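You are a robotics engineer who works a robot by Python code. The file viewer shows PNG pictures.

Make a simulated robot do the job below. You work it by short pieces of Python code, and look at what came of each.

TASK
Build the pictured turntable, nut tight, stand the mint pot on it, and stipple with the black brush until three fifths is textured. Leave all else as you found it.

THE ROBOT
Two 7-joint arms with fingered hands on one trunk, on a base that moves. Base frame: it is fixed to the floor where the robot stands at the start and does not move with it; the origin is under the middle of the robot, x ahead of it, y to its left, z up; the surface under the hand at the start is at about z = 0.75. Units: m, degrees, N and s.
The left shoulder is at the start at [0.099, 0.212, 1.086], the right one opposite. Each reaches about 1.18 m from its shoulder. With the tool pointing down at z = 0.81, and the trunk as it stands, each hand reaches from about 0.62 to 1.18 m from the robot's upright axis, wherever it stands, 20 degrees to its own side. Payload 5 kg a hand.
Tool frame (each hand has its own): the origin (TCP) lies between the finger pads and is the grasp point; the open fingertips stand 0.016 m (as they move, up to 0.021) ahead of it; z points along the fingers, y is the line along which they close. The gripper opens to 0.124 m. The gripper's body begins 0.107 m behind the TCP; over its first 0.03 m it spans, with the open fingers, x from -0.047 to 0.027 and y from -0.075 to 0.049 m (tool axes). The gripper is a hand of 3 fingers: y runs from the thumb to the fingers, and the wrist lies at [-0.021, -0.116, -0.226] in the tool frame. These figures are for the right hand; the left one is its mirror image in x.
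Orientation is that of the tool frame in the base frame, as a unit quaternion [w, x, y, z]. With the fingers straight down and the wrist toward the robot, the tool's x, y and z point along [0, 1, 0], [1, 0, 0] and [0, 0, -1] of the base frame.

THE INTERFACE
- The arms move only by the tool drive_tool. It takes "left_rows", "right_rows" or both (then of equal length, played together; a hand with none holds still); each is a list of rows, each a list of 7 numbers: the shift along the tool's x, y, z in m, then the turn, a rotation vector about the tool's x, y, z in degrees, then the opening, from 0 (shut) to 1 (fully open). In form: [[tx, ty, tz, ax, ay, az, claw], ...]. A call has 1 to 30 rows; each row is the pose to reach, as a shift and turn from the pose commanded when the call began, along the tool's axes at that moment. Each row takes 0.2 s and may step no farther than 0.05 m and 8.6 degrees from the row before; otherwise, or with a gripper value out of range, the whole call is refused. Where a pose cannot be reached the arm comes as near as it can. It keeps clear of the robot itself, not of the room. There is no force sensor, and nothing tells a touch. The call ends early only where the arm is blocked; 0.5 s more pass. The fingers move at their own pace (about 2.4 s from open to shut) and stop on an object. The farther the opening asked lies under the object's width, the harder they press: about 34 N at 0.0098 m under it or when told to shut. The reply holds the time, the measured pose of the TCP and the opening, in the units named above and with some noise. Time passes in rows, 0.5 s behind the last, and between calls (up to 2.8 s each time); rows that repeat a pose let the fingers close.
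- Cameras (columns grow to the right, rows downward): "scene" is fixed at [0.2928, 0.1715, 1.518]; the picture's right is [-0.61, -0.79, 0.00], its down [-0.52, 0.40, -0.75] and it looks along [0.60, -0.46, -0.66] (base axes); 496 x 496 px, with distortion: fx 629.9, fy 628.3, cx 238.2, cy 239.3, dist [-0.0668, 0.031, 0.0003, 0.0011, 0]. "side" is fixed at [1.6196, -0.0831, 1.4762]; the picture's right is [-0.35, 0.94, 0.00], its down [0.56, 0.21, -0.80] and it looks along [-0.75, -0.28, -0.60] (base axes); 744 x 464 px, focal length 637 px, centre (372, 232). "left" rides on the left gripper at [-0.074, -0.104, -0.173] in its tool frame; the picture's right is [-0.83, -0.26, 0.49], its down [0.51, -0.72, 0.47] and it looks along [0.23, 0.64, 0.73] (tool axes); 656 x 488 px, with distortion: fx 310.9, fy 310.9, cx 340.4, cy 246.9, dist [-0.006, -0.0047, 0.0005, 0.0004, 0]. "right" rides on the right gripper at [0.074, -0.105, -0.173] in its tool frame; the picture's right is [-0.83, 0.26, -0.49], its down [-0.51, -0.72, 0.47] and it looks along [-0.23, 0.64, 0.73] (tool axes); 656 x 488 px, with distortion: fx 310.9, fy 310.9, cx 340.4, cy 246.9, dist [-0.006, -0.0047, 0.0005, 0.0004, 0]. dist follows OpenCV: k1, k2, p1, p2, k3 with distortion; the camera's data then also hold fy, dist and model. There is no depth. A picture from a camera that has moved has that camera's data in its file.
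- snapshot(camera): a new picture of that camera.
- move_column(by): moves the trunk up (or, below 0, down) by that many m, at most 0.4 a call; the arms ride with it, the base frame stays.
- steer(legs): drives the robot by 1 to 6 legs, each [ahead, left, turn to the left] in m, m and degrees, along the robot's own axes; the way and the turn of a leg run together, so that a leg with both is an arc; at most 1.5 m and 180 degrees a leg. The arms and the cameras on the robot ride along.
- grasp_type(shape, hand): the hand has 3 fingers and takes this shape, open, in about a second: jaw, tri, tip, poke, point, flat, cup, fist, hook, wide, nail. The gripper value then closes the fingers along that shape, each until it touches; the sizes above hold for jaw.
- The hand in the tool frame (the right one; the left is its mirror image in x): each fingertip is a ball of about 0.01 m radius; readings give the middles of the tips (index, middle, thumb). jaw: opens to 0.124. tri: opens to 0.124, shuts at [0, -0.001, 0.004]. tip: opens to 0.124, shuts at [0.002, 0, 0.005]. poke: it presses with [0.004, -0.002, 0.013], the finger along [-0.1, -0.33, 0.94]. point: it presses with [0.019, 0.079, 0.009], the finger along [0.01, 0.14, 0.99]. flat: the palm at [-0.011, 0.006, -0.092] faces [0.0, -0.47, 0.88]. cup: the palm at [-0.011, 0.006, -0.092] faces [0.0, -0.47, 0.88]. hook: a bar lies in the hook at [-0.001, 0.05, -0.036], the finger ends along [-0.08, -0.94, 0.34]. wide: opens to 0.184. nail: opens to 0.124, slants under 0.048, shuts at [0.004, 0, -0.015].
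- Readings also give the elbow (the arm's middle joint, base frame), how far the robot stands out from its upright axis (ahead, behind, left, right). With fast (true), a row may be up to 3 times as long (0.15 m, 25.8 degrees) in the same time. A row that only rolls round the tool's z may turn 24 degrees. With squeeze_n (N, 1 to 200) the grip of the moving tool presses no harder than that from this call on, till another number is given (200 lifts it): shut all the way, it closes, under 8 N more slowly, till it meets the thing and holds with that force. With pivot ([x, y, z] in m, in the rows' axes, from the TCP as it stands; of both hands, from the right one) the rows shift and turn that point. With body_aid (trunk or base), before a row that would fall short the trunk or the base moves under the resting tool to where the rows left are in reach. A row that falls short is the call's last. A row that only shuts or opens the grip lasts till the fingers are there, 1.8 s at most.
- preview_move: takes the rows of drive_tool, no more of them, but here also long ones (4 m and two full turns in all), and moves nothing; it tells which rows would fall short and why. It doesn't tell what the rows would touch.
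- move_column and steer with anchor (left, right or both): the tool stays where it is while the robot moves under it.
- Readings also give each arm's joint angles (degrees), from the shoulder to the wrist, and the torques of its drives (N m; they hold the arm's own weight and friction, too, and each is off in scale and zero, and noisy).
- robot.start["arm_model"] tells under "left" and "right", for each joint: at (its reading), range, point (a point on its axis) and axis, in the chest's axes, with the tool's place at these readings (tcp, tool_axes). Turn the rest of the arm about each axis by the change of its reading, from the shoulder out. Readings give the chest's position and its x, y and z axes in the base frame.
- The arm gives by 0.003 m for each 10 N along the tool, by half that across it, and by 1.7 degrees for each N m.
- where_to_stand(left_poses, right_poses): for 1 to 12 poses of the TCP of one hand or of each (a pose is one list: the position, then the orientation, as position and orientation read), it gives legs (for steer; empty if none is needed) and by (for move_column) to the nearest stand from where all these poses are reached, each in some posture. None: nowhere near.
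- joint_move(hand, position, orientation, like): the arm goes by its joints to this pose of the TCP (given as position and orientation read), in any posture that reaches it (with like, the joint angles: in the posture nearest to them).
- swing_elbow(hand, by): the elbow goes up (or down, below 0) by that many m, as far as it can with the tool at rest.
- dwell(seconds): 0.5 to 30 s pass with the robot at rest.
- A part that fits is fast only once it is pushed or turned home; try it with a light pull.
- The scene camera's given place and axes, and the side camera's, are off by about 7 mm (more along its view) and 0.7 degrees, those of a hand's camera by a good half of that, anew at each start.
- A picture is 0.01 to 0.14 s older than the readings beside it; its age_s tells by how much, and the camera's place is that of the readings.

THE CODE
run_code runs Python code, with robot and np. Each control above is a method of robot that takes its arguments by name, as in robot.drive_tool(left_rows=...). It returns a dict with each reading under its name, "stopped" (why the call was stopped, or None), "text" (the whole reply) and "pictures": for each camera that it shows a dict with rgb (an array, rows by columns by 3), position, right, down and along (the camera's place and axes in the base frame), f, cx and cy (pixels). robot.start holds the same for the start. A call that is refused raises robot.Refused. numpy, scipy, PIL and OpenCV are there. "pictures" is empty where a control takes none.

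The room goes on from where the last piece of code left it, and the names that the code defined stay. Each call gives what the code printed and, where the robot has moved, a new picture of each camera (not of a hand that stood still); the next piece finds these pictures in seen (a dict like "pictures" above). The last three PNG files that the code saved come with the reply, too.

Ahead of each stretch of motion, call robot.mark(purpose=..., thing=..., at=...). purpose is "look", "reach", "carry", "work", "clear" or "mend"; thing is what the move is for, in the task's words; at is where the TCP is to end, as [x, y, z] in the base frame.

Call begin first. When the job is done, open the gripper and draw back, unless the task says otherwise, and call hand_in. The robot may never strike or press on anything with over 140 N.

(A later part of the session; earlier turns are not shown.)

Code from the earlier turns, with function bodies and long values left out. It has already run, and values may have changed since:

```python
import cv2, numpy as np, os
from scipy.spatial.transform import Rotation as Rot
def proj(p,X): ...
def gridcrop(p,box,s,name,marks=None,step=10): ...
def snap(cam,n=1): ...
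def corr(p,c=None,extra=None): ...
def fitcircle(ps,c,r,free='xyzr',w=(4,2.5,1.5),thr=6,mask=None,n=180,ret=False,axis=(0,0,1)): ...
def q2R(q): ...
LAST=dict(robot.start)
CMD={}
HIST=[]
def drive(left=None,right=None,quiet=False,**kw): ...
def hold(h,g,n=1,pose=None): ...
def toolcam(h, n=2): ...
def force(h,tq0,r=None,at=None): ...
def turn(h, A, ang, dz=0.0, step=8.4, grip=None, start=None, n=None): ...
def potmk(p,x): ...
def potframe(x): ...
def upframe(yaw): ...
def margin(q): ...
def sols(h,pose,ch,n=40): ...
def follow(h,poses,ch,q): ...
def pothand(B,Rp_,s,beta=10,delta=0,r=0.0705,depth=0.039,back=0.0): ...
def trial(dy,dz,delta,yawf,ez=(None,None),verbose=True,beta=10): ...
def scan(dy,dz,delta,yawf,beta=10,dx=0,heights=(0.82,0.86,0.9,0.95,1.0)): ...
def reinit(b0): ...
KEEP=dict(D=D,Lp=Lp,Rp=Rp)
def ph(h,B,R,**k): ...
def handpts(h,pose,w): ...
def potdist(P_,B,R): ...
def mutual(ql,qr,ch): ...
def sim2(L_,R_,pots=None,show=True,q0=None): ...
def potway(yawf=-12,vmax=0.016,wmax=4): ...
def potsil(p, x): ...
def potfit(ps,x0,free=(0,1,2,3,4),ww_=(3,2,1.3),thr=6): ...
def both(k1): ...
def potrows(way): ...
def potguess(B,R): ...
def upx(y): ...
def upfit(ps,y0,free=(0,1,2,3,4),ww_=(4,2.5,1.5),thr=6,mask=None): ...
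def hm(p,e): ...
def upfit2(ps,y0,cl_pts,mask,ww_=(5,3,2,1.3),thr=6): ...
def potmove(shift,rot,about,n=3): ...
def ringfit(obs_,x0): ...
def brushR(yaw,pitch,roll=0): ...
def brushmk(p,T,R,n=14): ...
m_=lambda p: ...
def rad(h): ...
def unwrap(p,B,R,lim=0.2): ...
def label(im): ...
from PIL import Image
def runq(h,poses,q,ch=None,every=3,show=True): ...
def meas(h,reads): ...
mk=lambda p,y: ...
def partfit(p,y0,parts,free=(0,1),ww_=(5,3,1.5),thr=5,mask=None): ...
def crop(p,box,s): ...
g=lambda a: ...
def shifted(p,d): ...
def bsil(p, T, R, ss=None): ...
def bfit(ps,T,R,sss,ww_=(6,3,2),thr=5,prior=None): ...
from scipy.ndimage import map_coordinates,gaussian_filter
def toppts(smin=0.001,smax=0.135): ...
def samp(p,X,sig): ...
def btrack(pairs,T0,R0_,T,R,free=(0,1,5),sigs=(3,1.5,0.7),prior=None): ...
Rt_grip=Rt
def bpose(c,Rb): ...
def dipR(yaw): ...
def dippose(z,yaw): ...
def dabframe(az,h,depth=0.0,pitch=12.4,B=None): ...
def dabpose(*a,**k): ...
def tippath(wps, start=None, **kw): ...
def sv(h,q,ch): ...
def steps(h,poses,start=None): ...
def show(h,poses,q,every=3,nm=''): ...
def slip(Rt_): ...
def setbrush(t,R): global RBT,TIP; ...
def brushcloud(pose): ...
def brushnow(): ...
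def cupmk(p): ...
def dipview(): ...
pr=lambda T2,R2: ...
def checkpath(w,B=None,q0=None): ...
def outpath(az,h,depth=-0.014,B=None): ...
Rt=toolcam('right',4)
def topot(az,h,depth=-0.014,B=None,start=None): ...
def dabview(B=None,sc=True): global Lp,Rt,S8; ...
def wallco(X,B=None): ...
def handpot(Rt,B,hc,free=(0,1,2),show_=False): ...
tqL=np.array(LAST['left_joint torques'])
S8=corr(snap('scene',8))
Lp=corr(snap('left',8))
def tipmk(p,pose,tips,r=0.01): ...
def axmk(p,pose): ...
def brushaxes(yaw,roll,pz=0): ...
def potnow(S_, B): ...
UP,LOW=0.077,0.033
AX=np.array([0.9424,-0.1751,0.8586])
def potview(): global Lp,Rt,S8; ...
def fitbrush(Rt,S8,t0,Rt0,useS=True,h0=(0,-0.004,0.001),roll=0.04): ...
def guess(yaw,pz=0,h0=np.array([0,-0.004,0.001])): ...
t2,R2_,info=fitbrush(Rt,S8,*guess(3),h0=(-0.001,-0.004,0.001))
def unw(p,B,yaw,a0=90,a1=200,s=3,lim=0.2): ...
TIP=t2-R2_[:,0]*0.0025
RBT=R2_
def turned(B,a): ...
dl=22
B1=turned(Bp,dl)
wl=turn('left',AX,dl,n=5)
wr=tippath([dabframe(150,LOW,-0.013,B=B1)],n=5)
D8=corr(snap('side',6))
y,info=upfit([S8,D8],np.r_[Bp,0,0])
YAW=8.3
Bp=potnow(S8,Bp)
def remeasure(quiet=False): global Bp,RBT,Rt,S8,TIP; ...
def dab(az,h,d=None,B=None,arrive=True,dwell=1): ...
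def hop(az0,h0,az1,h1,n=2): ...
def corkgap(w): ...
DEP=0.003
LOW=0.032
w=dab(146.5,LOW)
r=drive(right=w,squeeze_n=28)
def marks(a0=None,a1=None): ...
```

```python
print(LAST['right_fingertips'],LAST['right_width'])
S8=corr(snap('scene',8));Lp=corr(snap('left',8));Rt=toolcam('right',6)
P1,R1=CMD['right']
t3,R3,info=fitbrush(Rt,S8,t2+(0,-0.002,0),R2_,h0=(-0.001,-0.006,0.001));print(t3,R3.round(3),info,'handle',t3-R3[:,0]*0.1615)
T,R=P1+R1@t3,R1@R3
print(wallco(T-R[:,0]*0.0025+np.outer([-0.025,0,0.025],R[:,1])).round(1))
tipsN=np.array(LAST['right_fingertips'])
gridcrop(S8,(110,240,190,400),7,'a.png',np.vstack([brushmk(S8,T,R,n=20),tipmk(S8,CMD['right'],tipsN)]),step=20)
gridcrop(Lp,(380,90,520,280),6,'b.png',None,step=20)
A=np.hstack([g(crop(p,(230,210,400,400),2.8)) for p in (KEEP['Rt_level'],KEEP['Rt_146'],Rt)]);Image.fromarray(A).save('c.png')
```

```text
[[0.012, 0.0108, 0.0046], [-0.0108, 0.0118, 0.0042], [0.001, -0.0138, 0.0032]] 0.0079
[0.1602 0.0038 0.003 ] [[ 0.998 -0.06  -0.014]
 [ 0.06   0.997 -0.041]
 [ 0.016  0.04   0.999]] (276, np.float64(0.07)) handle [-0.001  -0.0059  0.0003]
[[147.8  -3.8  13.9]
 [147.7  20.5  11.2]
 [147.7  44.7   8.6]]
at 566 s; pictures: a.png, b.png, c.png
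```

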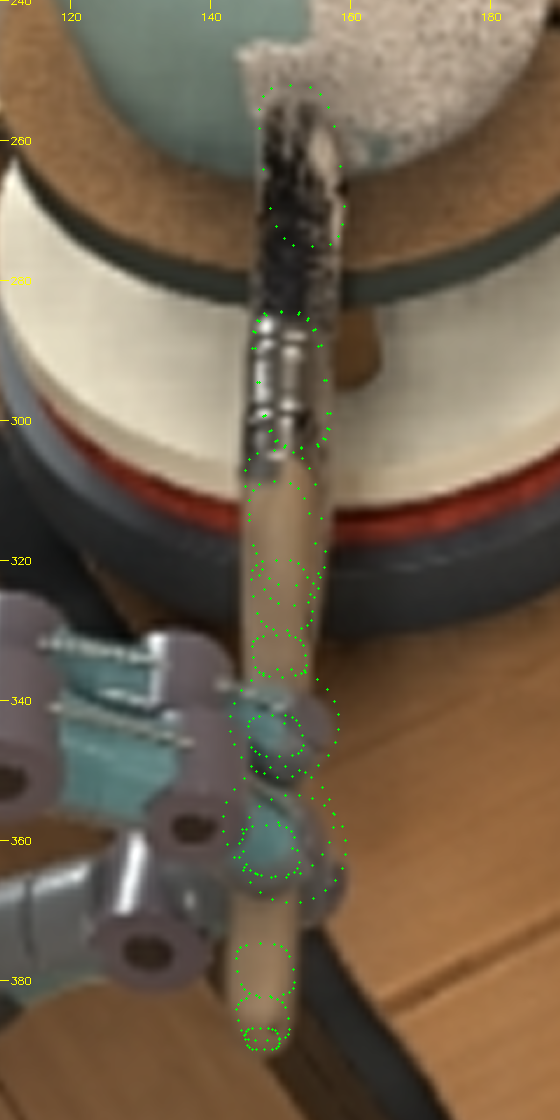

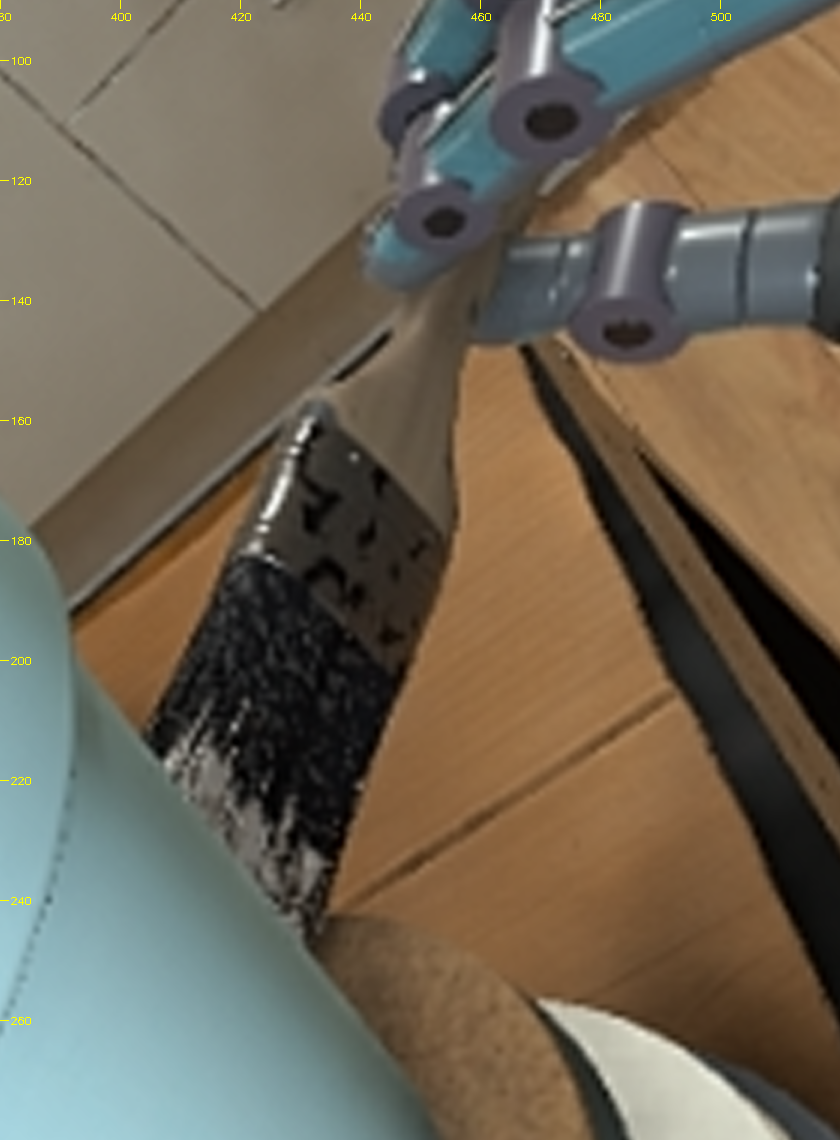

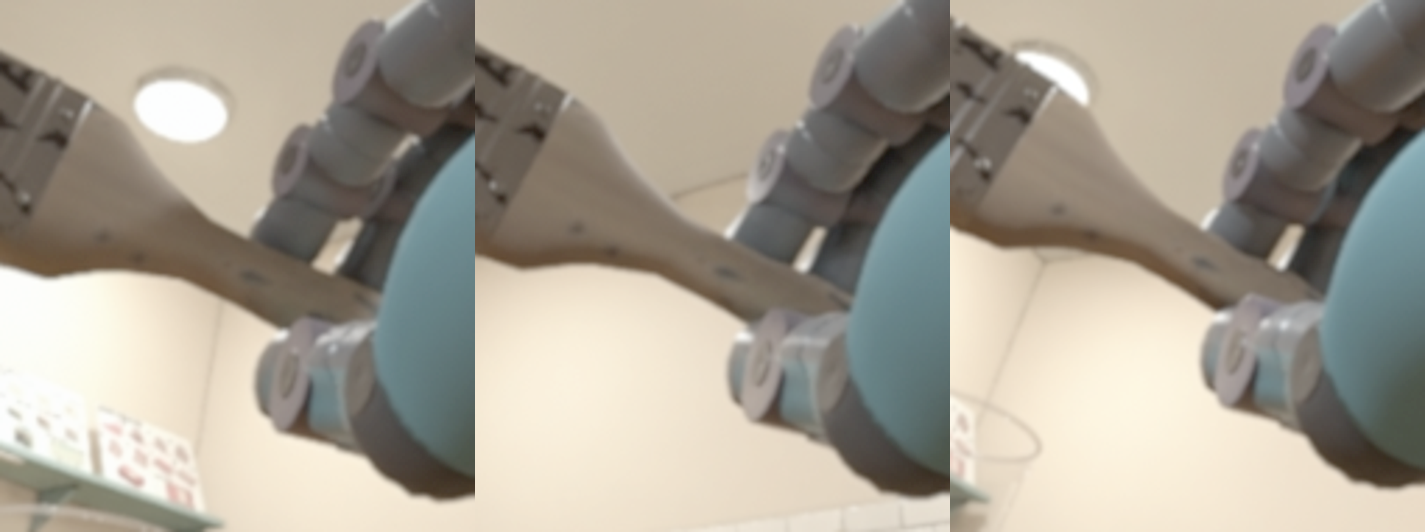

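```python
for x in HIST[-48:]:
    d=x[2];h=x[0];t=np.array(d[h+'_fingertips'])
    print(round(d['t'],1),h,d[h+'_width'],(t*1000).round(1).tolist())
```

```text
465.2 left 0.0254 [[-12.1, 22.6, 5.0], [12.7, 21.9, 3.8], [-0.2, -22.4, 3.1]]
469.3 left 0.0393 [[-12.1, 29.5, 5.0], [12.6, 29.6, 4.0], [1.3, -29.8, 2.7]]
472.9 left 0.0093 [[-12.0, 8.2, 3.3], [11.7, 16.2, 5.1], [-0.3, -15.7, 3.4]]
477.4 left 0.0082 [[-12.2, 6.9, 4.4], [12.8, 14.7, 4.4], [0.8, -15.7, 3.1]]
478.1 left 0.0071 [[-12.0, 6.2, 5.1], [12.8, 14.7, 4.4], [0.8, -15.7, 3.1]]
479.0 left 0.0071 [[-12.0, 6.2, 5.1], [12.8, 14.7, 4.4], [0.8, -15.7, 3.1]]
479.7 left 0.0072 [[-12.0, 6.2, 5.1], [12.8, 14.7, 4.4], [0.8, -15.7, 3.1]]
481.2 left 0.0268 [[-12.1, 21.9, 3.6], [11.8, 22.6, 5.0], [0.3, -24.3, 3.6]]
484.8 left 0.117 [[-12.1, 69.2, 5.2], [11.6, 71.3, 5.3], [0.6, -72.3, 1.7]]
487.6 left 0.1728 [[-8.9, 96.2, -14.5], [16.1, 96.0, -12.2], [0.1, -97.6, -15.4]]
489.5 left 0.1425 [[-8.1, 80.0, -1.1], [15.6, 77.7, -0.4], [-0.8, -83.0, -3.7]]
490.8 left 0.1425 [[-9.8, 79.6, -1.5], [14.7, 78.2, 2.0], [0.0, -83.7, -4.5]]
495.1 left 0.142 [[-8.5, 79.5, -0.1], [15.1, 77.1, 0.8], [0.8, -84.6, -5.3]]
496.1 left 0.1432 [[-8.5, 79.5, -0.1], [15.1, 77.1, 0.8], [-1.1, -83.5, -5.4]]
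497.3 left 0.142 [[-8.5, 79.5, -0.1], [15.1, 77.9, 1.7], [-0.2, -84.0, -4.8]]
498.6 left 0.1416 [[-8.5, 79.5, -0.1], [15.1, 77.9, 1.7], [-0.5, -83.8, -5.4]]
501.3 left 0.1711 [[-9.4, 94.2, -13.1], [14.4, 94.8, -11.4], [-0.3, -96.3, -13.8]]
517.7 left 0.044 [[-12.2, 31.8, 5.0], [12.7, 32.4, 5.1], [-0.6, -33.8, 3.8]]
517.7 right 0.0448 [[12.1, 31.7, 5.2], [-13.6, 31.3, 3.9], [0.5, -32.8, 2.8]]
519.4 left 0.044 [[-12.2, 31.8, 5.0], [12.7, 32.4, 5.1], [-0.6, -33.8, 3.8]]
519.4 right 0.0448 [[12.1, 31.7, 5.2], [-13.6, 31.3, 3.9], [0.5, -32.8, 2.8]]
522.5 left 0.0065 [[-12.6, 10.0, 5.1], [11.7, 7.4, 3.8], [-0.3, -13.2, 2.4]]
522.5 right 0.0085 [[12.4, 10.5, 5.0], [-12.9, 10.6, 3.7], [-0.7, -13.1, 2.4]]
524.1 left 0.0056 [[-12.6, 10.0, 5.1], [11.4, 8.1, 4.2], [-0.3, -13.2, 2.4]]
524.1 right 0.008 [[12.4, 10.5, 5.0], [-12.9, 10.6, 3.7], [-0.7, -13.1, 2.4]]
529.4 left 0.0049 [[-11.9, 10.4, 5.0], [11.8, 7.9, 3.9], [-0.6, -14.2, 1.8]]
529.4 right 0.0071 [[12.3, 8.4, 3.1], [-12.5, 11.4, 4.3], [0.8, -14.8, 2.7]]
530.5 left 0.0049 [[-11.9, 10.4, 5.0], [11.8, 7.9, 3.9], [-0.6, -14.2, 1.8]]
530.5 right 0.0071 [[12.3, 8.4, 3.1], [-12.3, 10.0, 4.2], [0.8, -14.8, 2.7]]
531.7 left 0.0048 [[-11.9, 10.4, 5.0], [11.8, 7.9, 3.9], [0.3, -12.6, 1.7]]
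531.7 right 0.0072 [[12.3, 8.4, 3.1], [-12.3, 10.0, 4.2], [0.2, -12.6, 1.6]]
533.4 left 0.0056 [[-11.5, 9.2, 5.6], [12.3, 9.3, 5.0], [1.0, -16.3, 2.6]]
533.4 right 0.0452 [[13.2, 33.1, 5.6], [-12.2, 33.4, 5.6], [0.3, -32.9, 3.3]]
536.7 right 0.045 [[12.9, 32.3, 5.6], [-11.1, 31.7, 5.4], [0.3, -32.9, 3.3]]
538.2 right 0.0369 [[11.8, 27.0, 4.3], [-12.1, 27.5, 4.9], [0.4, -28.4, 4.0]]
539.5 right 0.0162 [[13.5, 14.6, 5.3], [-12.8, 16.1, 5.5], [0.0, -23.6, 4.1]]
540.8 right 0.0124 [[11.9, 14.1, 5.1], [-12.0, 15.0, 3.2], [-0.9, -19.0, 3.5]]
547.6 right 0.012 [[11.9, 14.1, 5.1], [-12.2, 14.5, 4.3], [1.1, -20.0, 3.0]]
549.4 right 0.0122 [[11.9, 14.1, 5.1], [-12.5, 14.5, 4.6], [1.1, -20.0, 3.0]]
550.5 right 0.0122 [[11.9, 14.1, 5.1], [-12.5, 14.5, 4.6], [0.4, -19.1, 2.8]]
552.3 right 0.0122 [[11.9, 14.1, 5.1], [-12.5, 14.5, 4.6], [0.4, -19.1, 2.8]]
557.5 right 0.0115 [[12.3, 12.6, 3.5], [-12.5, 14.5, 4.6], [-2.0, -19.6, 4.3]]
558.9 right 0.012 [[11.7, 11.0, 4.2], [-13.2, 12.7, 4.3], [-0.8, -16.7, 2.8]]
560.2 right 0.0099 [[11.5, 10.0, 3.9], [-11.6, 11.5, 3.5], [0.2, -18.3, 2.4]]
563.3 right 0.0106 [[10.9, 10.3, 4.7], [-13.8, 11.6, 3.0], [0.1, -17.8, 3.4]]
564.8 left 0.0012 [[-11.8, 6.2, 4.6], [12.2, 7.4, 4.5], [0.1, -13.6, 2.7]]
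564.8 right 0.0101 [[10.9, 10.3, 4.7], [-13.8, 11.0, 3.9], [0.1, -17.8, 3.4]]
566.4 right 0.0079 [[12.0, 10.8, 4.6], [-10.8, 11.8, 4.2], [1.0, -13.8, 3.2]]
at 566 s; pictures: none, as the robot has not moved
```

```python
def yawscan(Rt_,pz=0,h0=np.array([-0.001,-0.006,0.001])):
    P1,R1=CMD['right'];G=gaussian_filter(Rt_['rgb'].astype(float).mean(2),0.8);sc=[];ys=np.arange(-8,14,0.33)
    for y_ in ys:
        t,R=guess(y_,pz,h0);A_,B_=bsil(Rt_,P1+R1@t,R1@R,np.linspace(0.026,0.054,8));a,b=proj(Rt_,A_),proj(Rt_,B_);n=(a-b)/np.linalg.norm(a-b,axis=1)[:,None]
        v=lambda u:map_coordinates(G,[u[:,1],u[:,0]],order=1)
        sc.append(np.minimum(v(a+2.5*n)-v(a-2.5*n),50).mean()+np.minimum(v(b-2.5*n)-v(b+2.5*n),50).mean())
    sc=gaussian_filter(np.array(sc),1);return ys[np.argmax(sc)],sc.max()
def remeasure(quiet=False,useS=True):
    global S8,Rt,TIP,RBT,Bp
    S8=corr(snap('scene',3));Rt=toolcam('right',2)
    h0=np.array([-0.001,-0.006,0.001]);pz=np.degrees(np.arcsin(RBT[2,0]))
    y_,sc=yawscan(Rt,pz,h0);t,R,info=fitbrush(Rt,S8,*guess(y_,pz,h0),h0=h0,useS=useS)
    old=TIP;TIP=t-R[:,0]*0.0025;RBT=R;Bp=potnow(S8,Bp);yf=np.degrees(np.arcsin(R[1,0]))
    if not quiet: print('tip',(TIP*1000).round(1),'yaw %.1f (scan %.1f, %.0f)'%(yf,y_,sc),'moved',((TIP-old)*1000).round(1),'handle',((t-R[:,0]*0.1615)*1000).round(1),'w',LAST['right_width'],'pot',Bp[:2].round(4))
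    return np.linalg.norm(TIP-old)<0.005 and abs(yf-y_)<1.2 and sc>70
TIP=t3-R3[:,0]*0.0025;RBT=R3
print(remeasure())
AZ=151.
w=tippath([dabframe(148,0.036,-0.015),dabframe(AZ,UP,-0.012)],n=4);print(steps('right',w))
r=drive(right=w,squeeze_n=19);print(remeasure(),r['right_fingertips']);marks()
gridcrop(S8,(100,200,210,320),8,'a.png',None,step=20)
```

```text
tip [157.7   3.6   2.9] yaw 3.4 (scan 2.9, 74) moved [ 0.  -0.  -0.1] handle [-1.  -5.9  0.3] w 0.0079 pot [ 0.9441 -0.1697]
True
[0.028 4.42 ]
right: cmd [ 0.7394 -0.0555  0.9082] meas-cmd mm [-0.5  1.3  0.4] rot [ 0.3  0.  -0.3] w 0.0081 elbow [0.56 0.48 0.81]
tip [158.   -6.7   0.7] yaw 0.0 (scan -0.4, 89) moved [  0.3 -10.3  -2.2] handle [-1.  -6.7 -0.7] w 0.0081 pot [ 0.9445 -0.1697]
False [[0.0118, 0.0094, 0.0039], [-0.0127, 0.0119, 0.0035], [0.0004, -0.0163, 0.0033]]
at 568 s; pictures: scene, right, side, b.png, c.png, a.png
```

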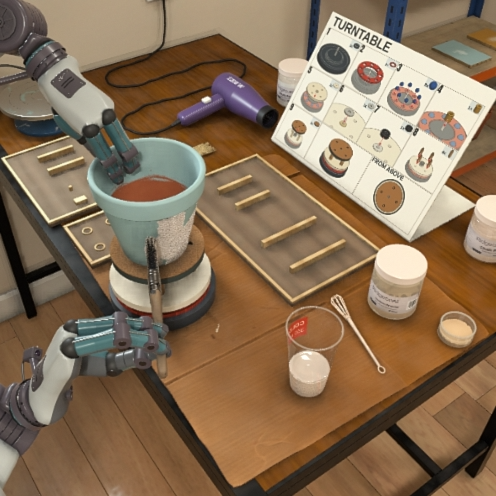

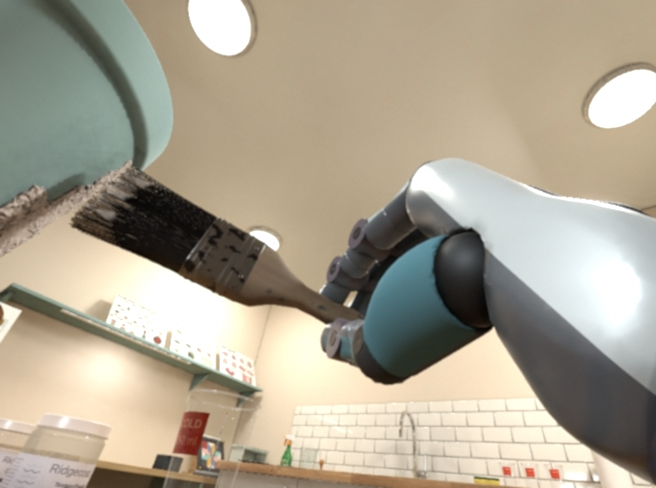

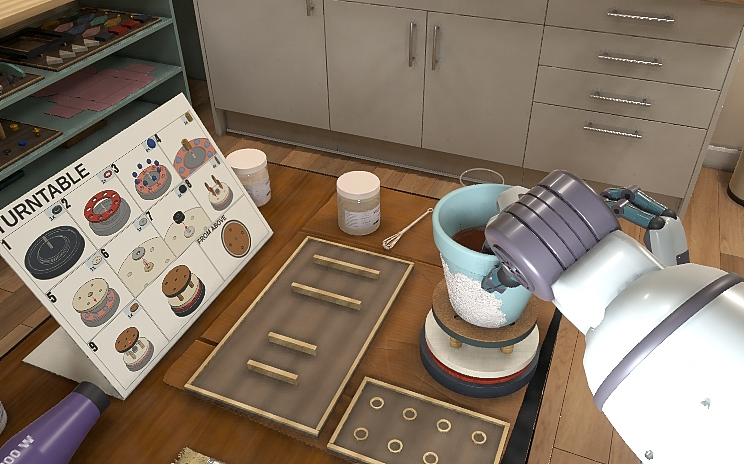

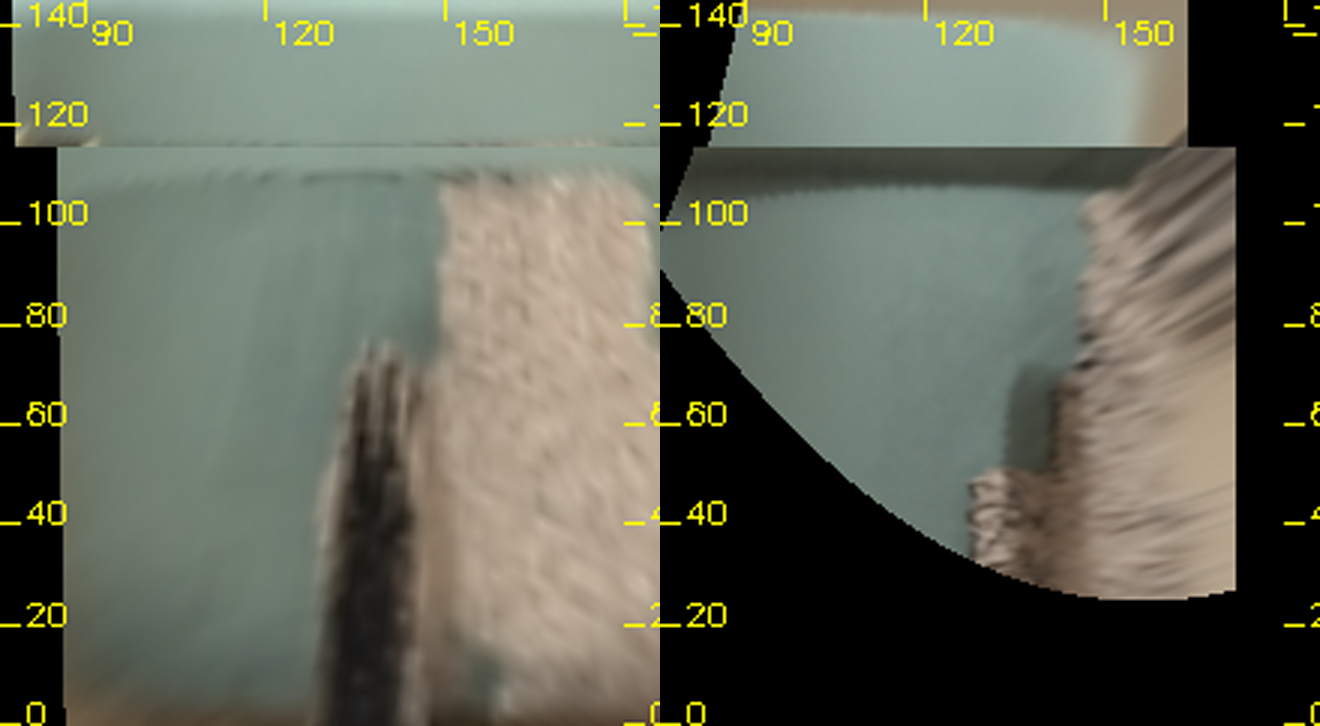

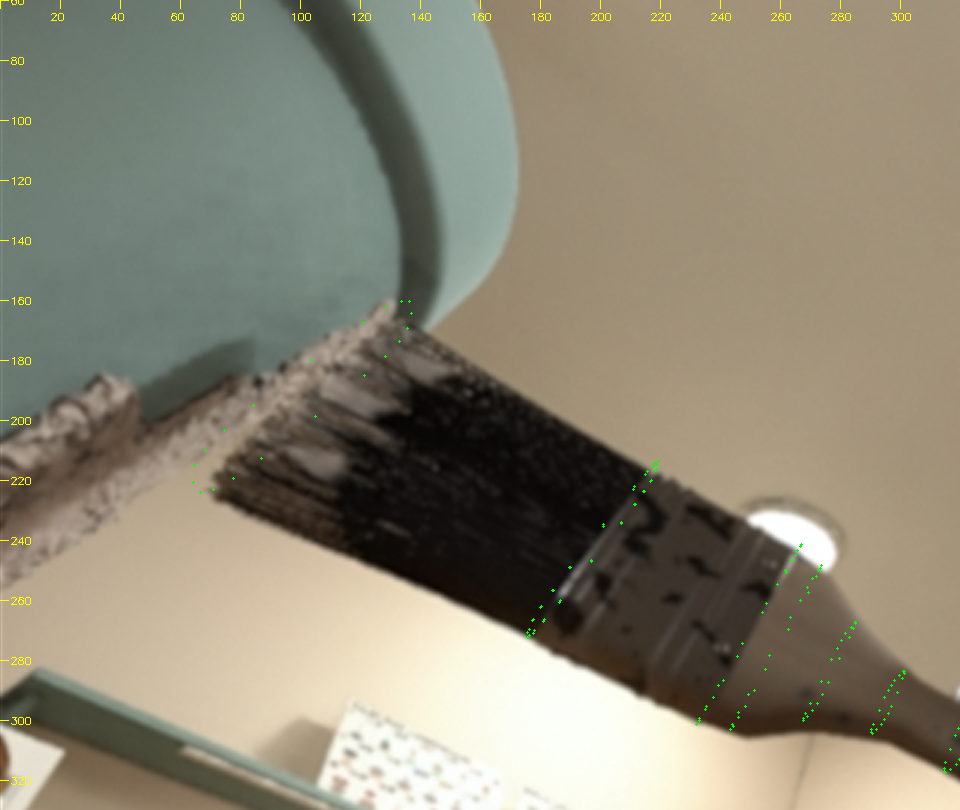

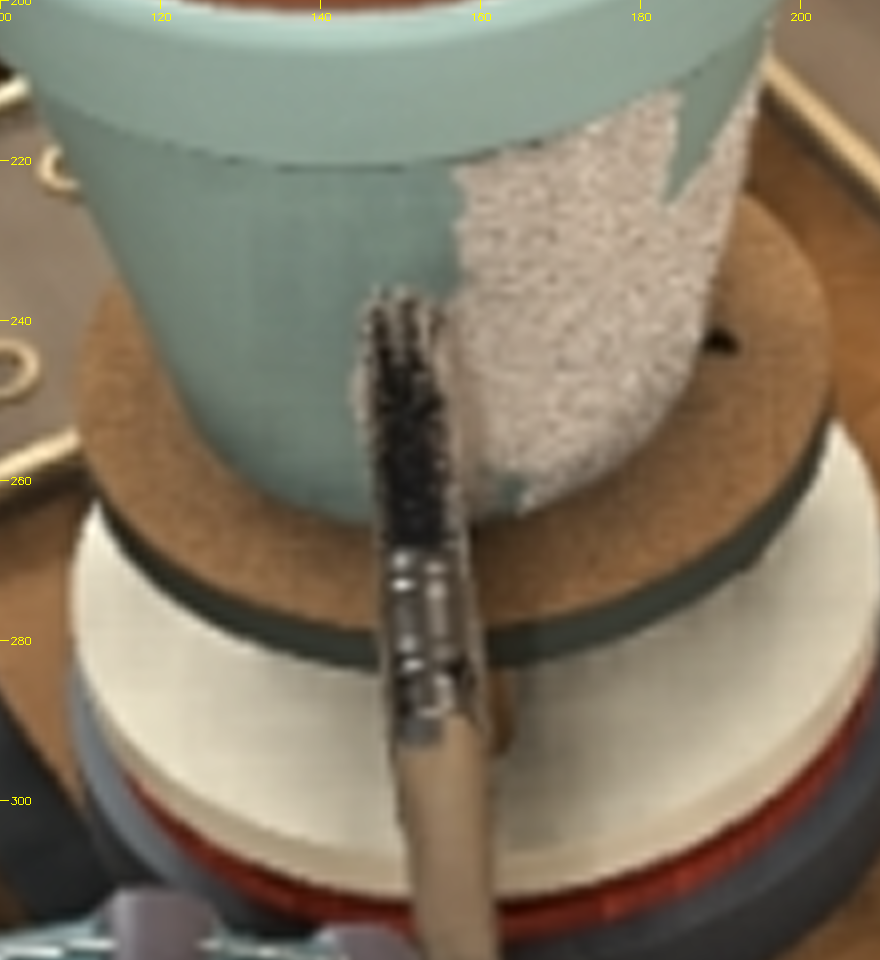

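```python
UP=0.080;LOW=0.032
def stroke(az,h,nxt,dl=0,d=None,dwell=1,shift=(0,0),sq=20):
    # one dab at (az,h); then the brush goes to its next stand-off while the left hand turns the pot by dl
    global YAW,Bp
    w=dab(az,h,d,dwell=dwell);B1=turned(Bp,dl)+np.r_[shift,0]
    far=abs(nxt[1]-h)>0.02 or abs(nxt[0]-az)>6
    n=3 if (dl or far) else 1
    if dl>16: n=int(np.ceil(dl/7))+1
    w+=tippath([dabframe(nxt[0],nxt[1],-0.013,B=B1,pitch=12.4 if nxt[1]>0.05 else 11.8)],start=w[-1][:2],n=n)
    assert corkgap(w)>0.003,corkgap(w)
    if dl:
        wl=turn('left',AX,dl,n=n);wl=[(p+np.r_[shift,0]*(i+1)/n,R,g_) for i,(p,R,g_) in enumerate(wl)]
        r=drive(left=hold('left',0.0,len(w)-n)+wl,right=w,squeeze_n=sq,quiet=True)
    else: r=drive(right=w,squeeze_n=sq,quiet=True)
    YAW+=dl;Bp=B1;DABS.append((az-YAW+dl,h));return r
DABS=[(172,0.083),(155,0.08),(152,0.0435),(138,0.025)]
r=stroke(151,UP,(151,UP),dl=13,d=0.0045,dwell=2,shift=(-0.0012,-0.0016))
print(remeasure(),r['left_width'],r['left_joint angles']);marks()
gridcrop(S8,(100,200,210,320),8,'a.png',None,step=20)
```

```text
tip [157.8  -1.8   5.9] yaw 1.9 (scan -0.1, 74) moved [-0.2  4.8  5.3] handle [-1.  -7.1  0.1] w 0.006 pot [ 0.943  -0.1696]
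False 0.0 [66.5, 52.5, -43.9, 106.8, -99.6, 50.6, 140.6]
at 570 s; pictures: scene, right, left, side, b.png, c.png, a.png
```

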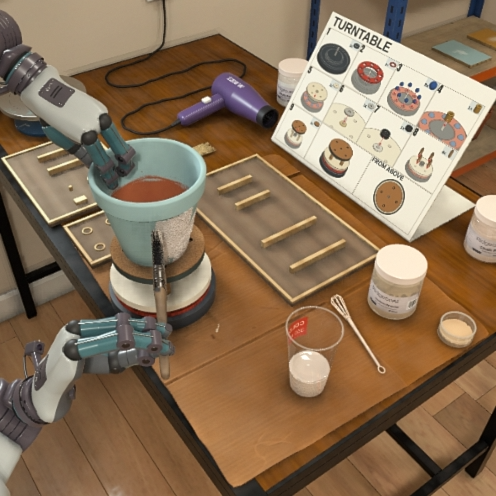

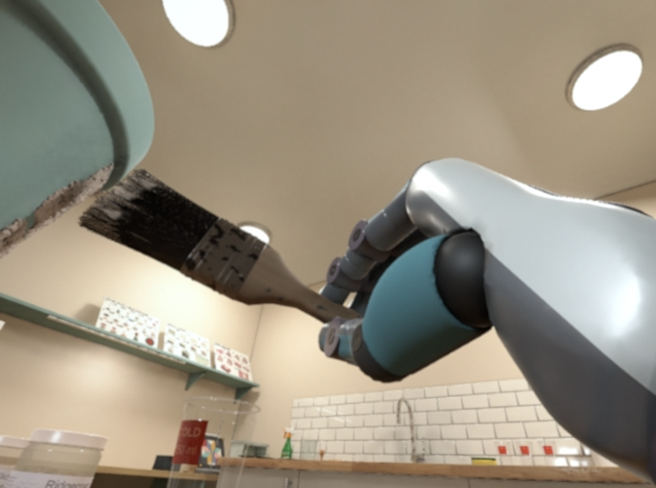

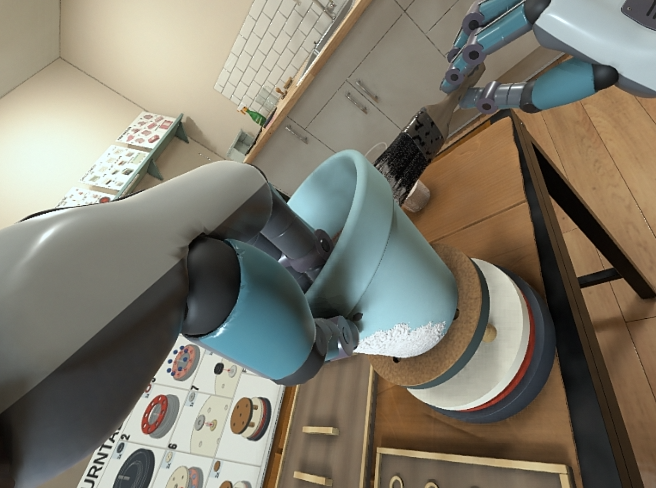

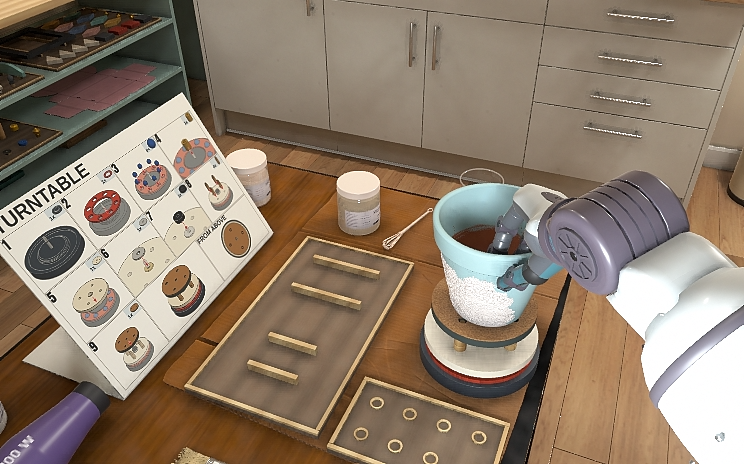

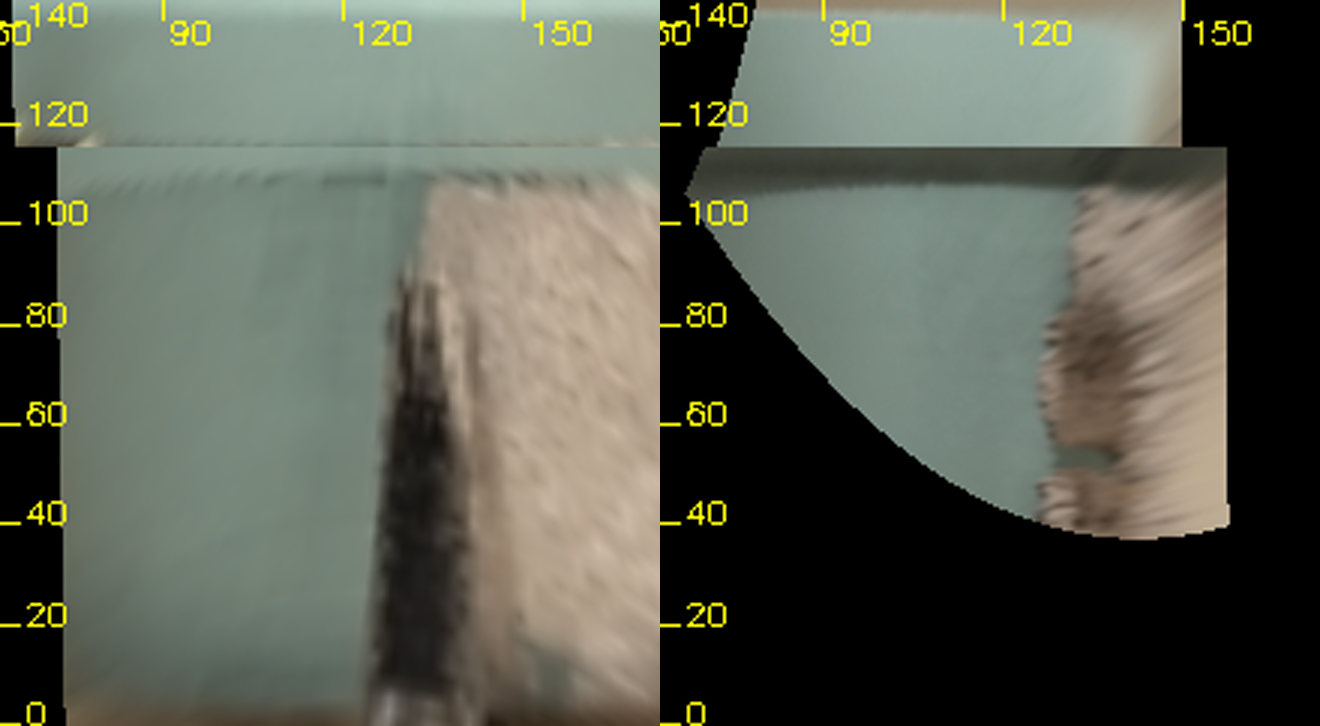

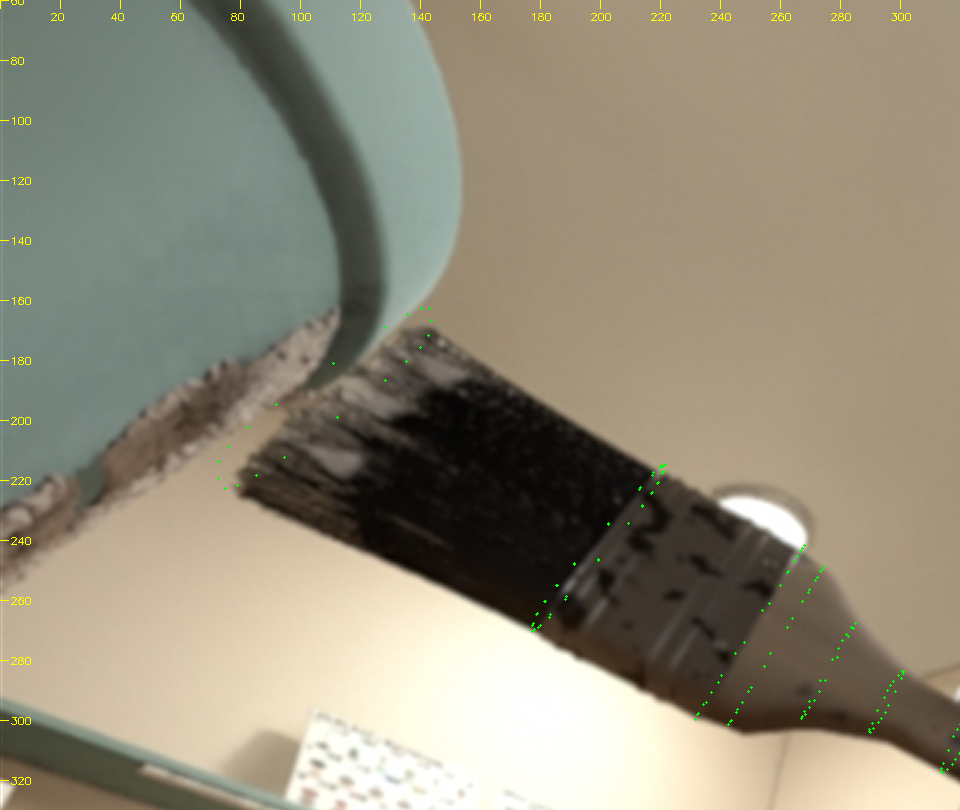

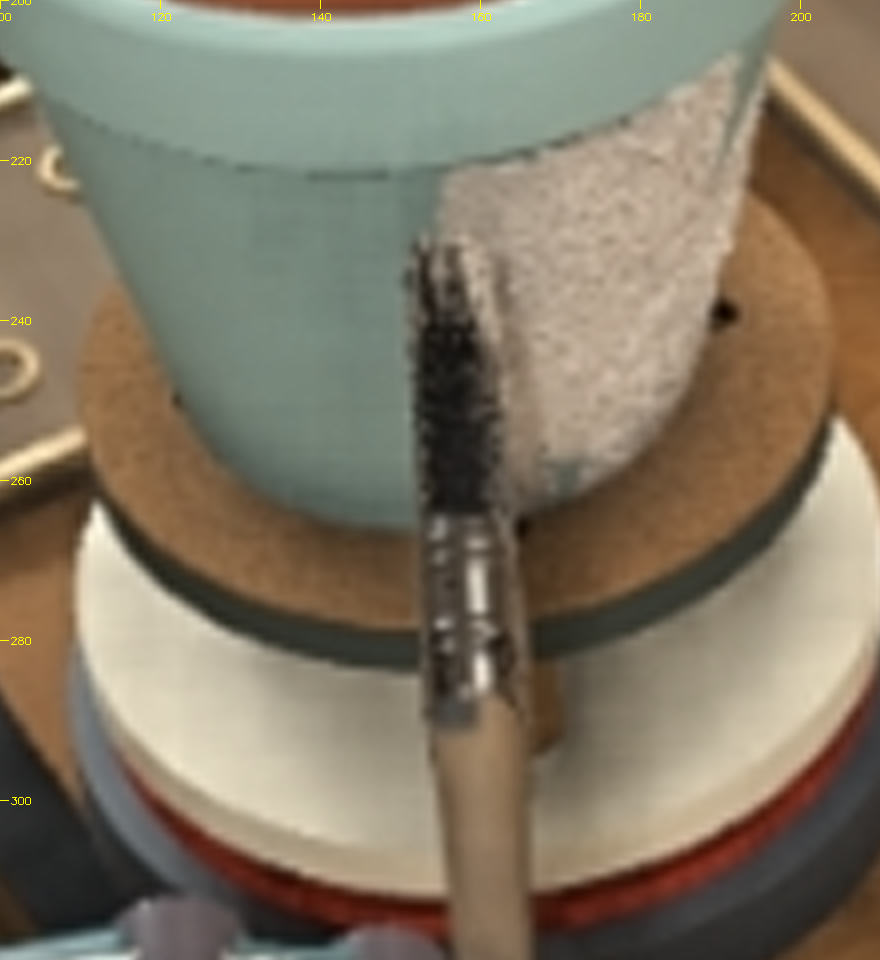

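```python
for x in HIST[-16:]:
    d=x[2];print(round(d['t'],1),x[0],d['left_width'],(np.array(d['left_fingertips'])*1000).round(1).tolist(),d['right_width'],(np.array(d['right_fingertips'])*1000).round(1).tolist())
Lp=corr(snap('left',10));D8=corr(snap('side',8));Rt=toolcam('right',8)
gridcrop(Lp,(400,10,540,170),7,'a.png',None,step=20)
A=np.hstack([g(crop(p,(290,280,400,390),5.5)) for p in (KEEP['Lp_pot'],Lp)]);Image.fromarray(A).save('b.png')
A=np.hstack([g(crop(p,(280,240,390,390),3.4)) for p in (KEEP['Rt_grip'] if 'Rt_grip' in KEEP else Rt_grip,KEEP['Rt_level'],KEEP['Rt_146'],Rt)]);Image.fromarray(A).save('c.png')
```

```text
539.5 right 0.0036 [[-12.1, 6.1, 5.1], [13.0, 6.3, 4.0], [-0.7, -14.3, 3.1]] 0.0162 [[13.5, 14.6, 5.3], [-12.8, 16.1, 5.5], [0.0, -23.6, 4.1]]
540.8 right 0.0046 [[-12.1, 6.1, 5.1], [13.0, 6.3, 4.0], [0.1, -15.2, 3.2]] 0.0124 [[11.9, 14.1, 5.1], [-12.0, 15.0, 3.2], [-0.9, -19.0, 3.5]]
547.6 right 0.0052 [[-11.4, 6.7, 3.9], [11.7, 7.0, 3.7], [0.1, -15.2, 3.2]] 0.012 [[11.9, 14.1, 5.1], [-12.2, 14.5, 4.3], [1.1, -20.0, 3.0]]
549.4 right 0.0053 [[-11.4, 6.7, 3.9], [11.7, 7.0, 3.7], [0.1, -15.2, 3.2]] 0.0122 [[11.9, 14.1, 5.1], [-12.5, 14.5, 4.6], [1.1, -20.0, 3.0]]
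550.5 right 0.0053 [[-11.4, 6.7, 3.9], [11.7, 7.0, 3.7], [0.1, -15.2, 3.2]] 0.0122 [[11.9, 14.1, 5.1], [-12.5, 14.5, 4.6], [0.4, -19.1, 2.8]]
552.3 right 0.0053 [[-11.4, 6.7, 3.9], [11.7, 7.0, 3.7], [0.1, -15.2, 3.2]] 0.0122 [[11.9, 14.1, 5.1], [-12.5, 14.5, 4.6], [0.4, -19.1, 2.8]]
557.5 right 0.0053 [[-11.4, 6.7, 3.9], [11.7, 7.0, 3.7], [0.1, -15.2, 3.2]] 0.0115 [[12.3, 12.6, 3.5], [-12.5, 14.5, 4.6], [-2.0, -19.6, 4.3]]
558.9 right 0.0052 [[-12.1, 6.1, 4.0], [13.1, 5.8, 3.6], [0.0, -13.3, 1.9]] 0.012 [[11.7, 11.0, 4.2], [-13.2, 12.7, 4.3], [-0.8, -16.7, 2.8]]
560.2 right 0.0013 [[-11.8, 6.2, 4.6], [11.8, 5.9, 4.5], [0.0, -14.6, 3.1]] 0.0099 [[11.5, 10.0, 3.9], [-11.6, 11.5, 3.5], [0.2, -18.3, 2.4]]
563.3 right 0.0006 [[-11.8, 6.2, 4.6], [11.8, 5.9, 4.5], [0.0, -14.6, 3.1]] 0.0106 [[10.9, 10.3, 4.7], [-13.8, 11.6, 3.0], [0.1, -17.8, 3.4]]
564.8 left 0.0012 [[-11.8, 6.2, 4.6], [12.2, 7.4, 4.5], [0.1, -13.6, 2.7]] 0.0101 [[10.9, 10.3, 4.7], [-13.8, 11.0, 3.9], [0.1, -17.8, 3.4]]
564.8 right 0.0012 [[-11.8, 6.2, 4.6], [12.2, 7.4, 4.5], [0.1, -13.6, 2.7]] 0.0101 [[10.9, 10.3, 4.7], [-13.8, 11.0, 3.9], [0.1, -17.8, 3.4]]
566.4 right 0.0002 [[-12.1, 5.2, 5.4], [12.6, 4.8, 4.7], [0.0, -12.4, 3.5]] 0.0079 [[12.0, 10.8, 4.6], [-10.8, 11.8, 4.2], [1.0, -13.8, 3.2]]
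567.7 right 0.0008 [[-11.8, 5.0, 3.2], [12.4, 6.2, 4.1], [0.2, -13.4, 3.3]] 0.0081 [[11.8, 9.4, 3.9], [-12.7, 11.9, 3.5], [0.4, -16.3, 3.3]]
570.2 left 0.0 [[-11.9, 3.5, 4.1], [13.0, 4.0, 3.3], [0.4, -11.4, 4.1]] 0.006 [[12.1, 10.3, 4.9], [-13.1, 10.3, 4.0], [0.4, -15.9, 4.4]]
570.2 right 0.0 [[-11.9, 3.5, 4.1], [13.0, 4.0, 3.3], [0.4, -11.4, 4.1]] 0.006 [[12.1, 10.3, 4.9], [-13.1, 10.3, 4.0], [0.4, -15.9, 4.4]]
at 570 s; pictures: a.png, b.png, c.png
```

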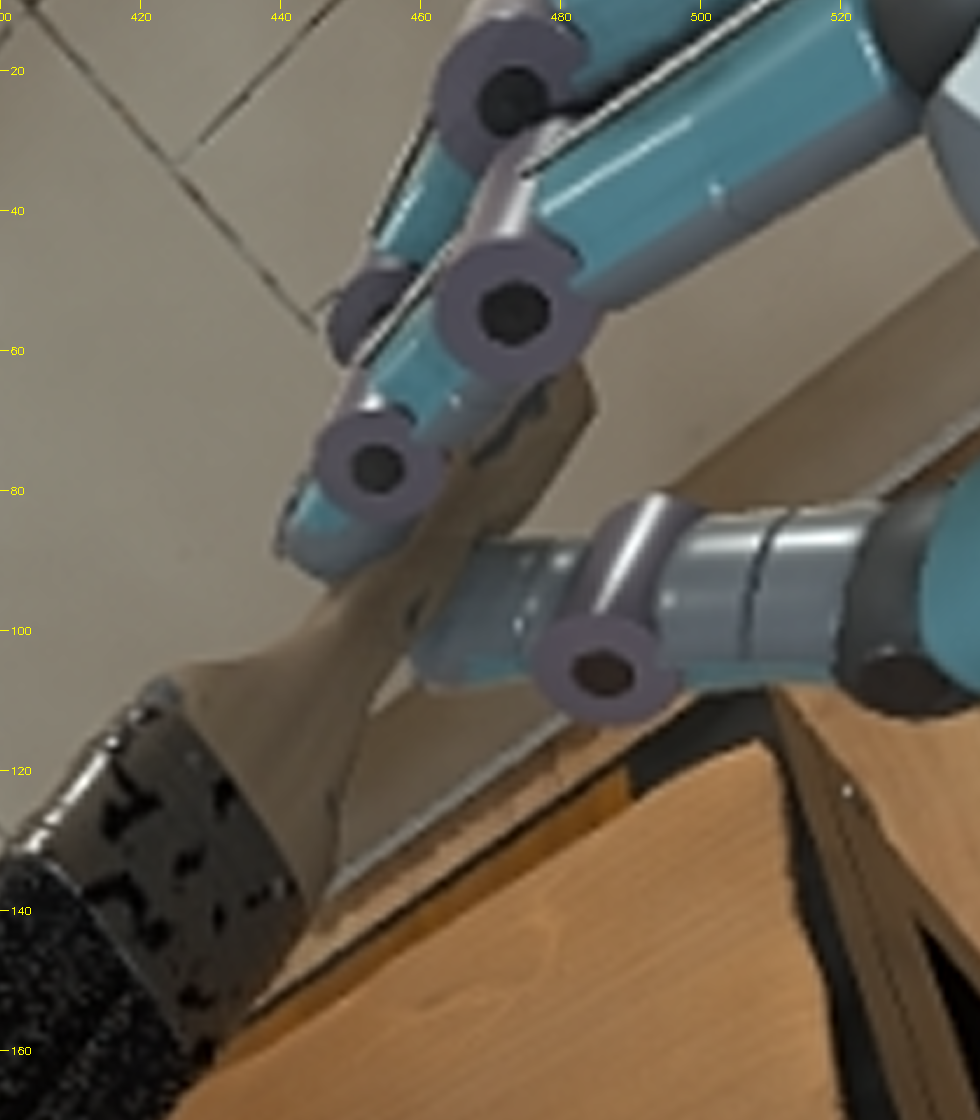

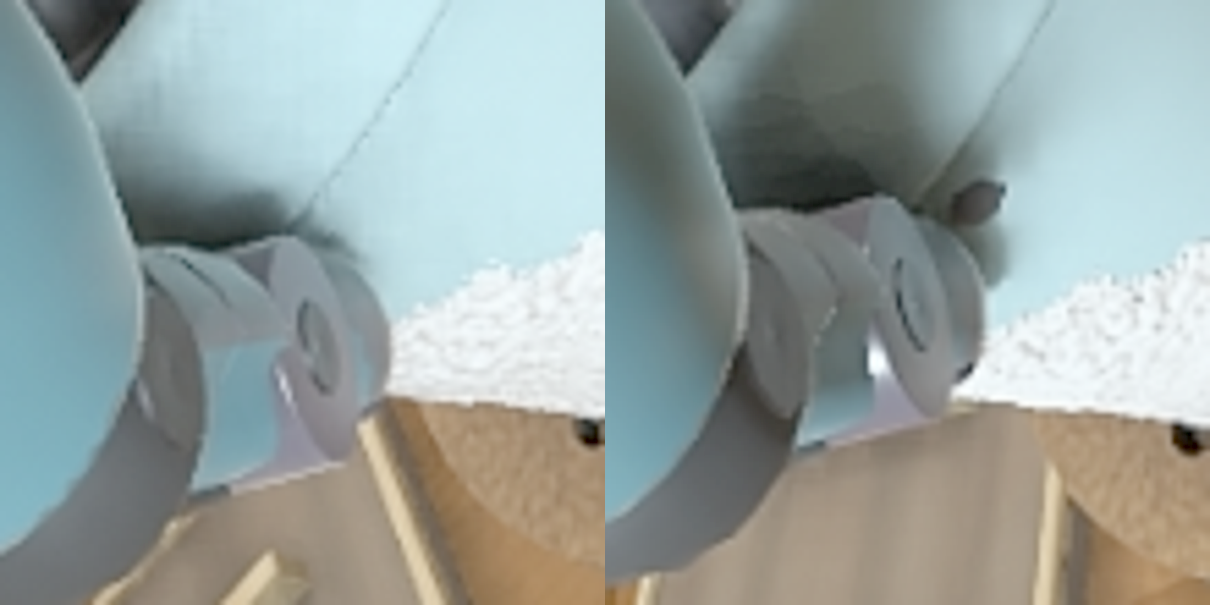

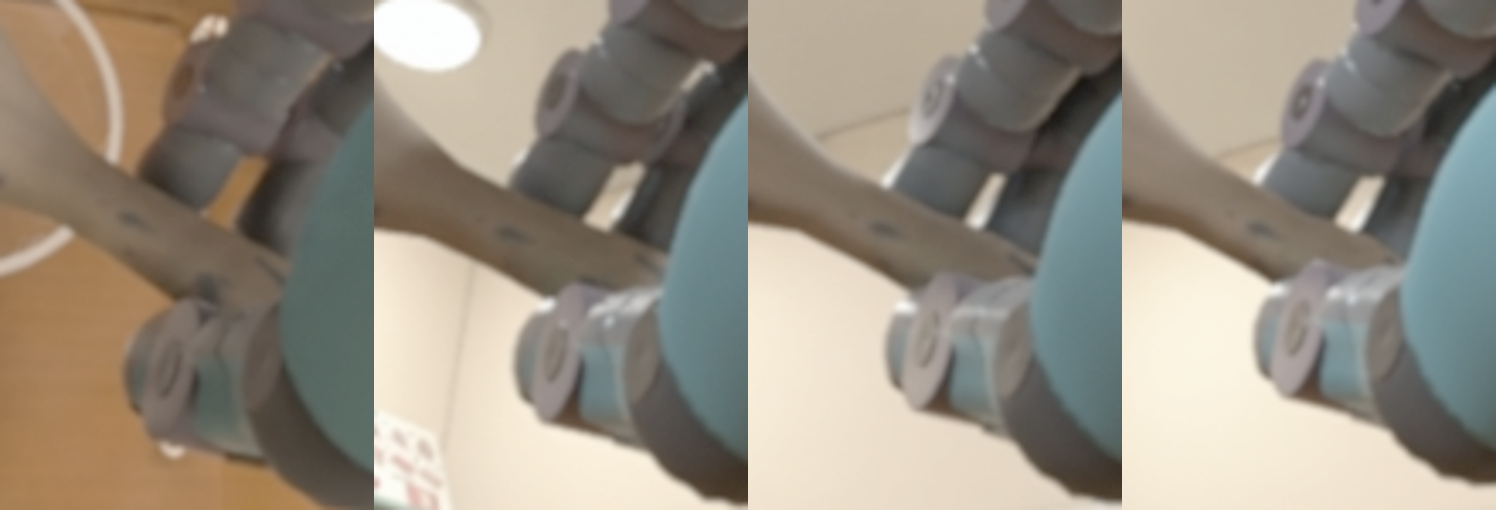

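```python
S8=corr(snap('scene',10))
pm=(np.array(LAST['right_position']),q2R(LAST['right_orientation']));tipsN=np.array([[0.012,0.0103,0.004],[-0.012,0.0103,0.004],[0,-0.0159,0.0035]])
u=proj(S8,pm[0][None])[0].round().astype(int)
gridcrop(S8,(u[0]-40,u[1]-45,u[0]+25,u[1]+40),12,'a.png',np.vstack([tipmk(S8,pm,tipsN),axmk(S8,pm)]),step=10)
u=proj(D8,pm[0][None])[0].round().astype(int);print(u)
Image.fromarray(g(crop(Rt,(300,265,385,365),11))).save('b.png')
print(robot.start['text'][:1500] if 'text' in robot.start else list(robot.start))
```

```text
[593 207]
t: 0.0
left_position: [0.7183, 0.1399, 0.9533]
left_orientation: [0.0, 0.706, 0.708, 0.0]
left_width: 0.1235
left_shape: jaw
left_fingertips: [[-0.0083, 0.0712, 0.0049], [0.0158, 0.0706, 0.0046], [0.0006, -0.072, 0.0022]]
left_joint angles: [90.5, 30.6, -31.3, 121.0, 39.1, -115.2, 45.5]
left_joint torques: [32.66, 3.31, 13.39, 5.76, -0.69, 0.63, -0.38]
left_elbow: [0.4589, 0.4399, 0.8658]
right_position: [0.6186, -0.3133, 0.9403]
right_orientation: [0.0, 0.707, 0.707, -0.001]
right_width: 0.1233
right_shape: jaw
right_fingertips: [[0.009, 0.0707, 0.0046], [-0.0161, 0.0726, 0.0052], [-0.0001, -0.0719, 0.0017]]
right_joint angles: [69.9, 44.3, -3.4, 133.6, 49.9, -114.9, 34.5]
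right_joint torques: [28.69, 19.16, 10.95, 4.82, -0.75, 1.18, 0.05]
right_elbow: [0.3191, -0.5452, 0.8199]
trunk travel left (down, up): [-0.275, 0.288]
robot x, y, heading: [0.0037, 0.0021, -0.0]
stands out: [0.816, 0.297, 0.531, 0.64]
chest position: [0.0831, -0.0002, 1.0987]
chest axes: [[0.8074, 0.0, -0.59], [0.0, 1.0, 0.0], [0.59, 0.0, 0.8074]]
at 570 s; pictures: a.png, b.png
```

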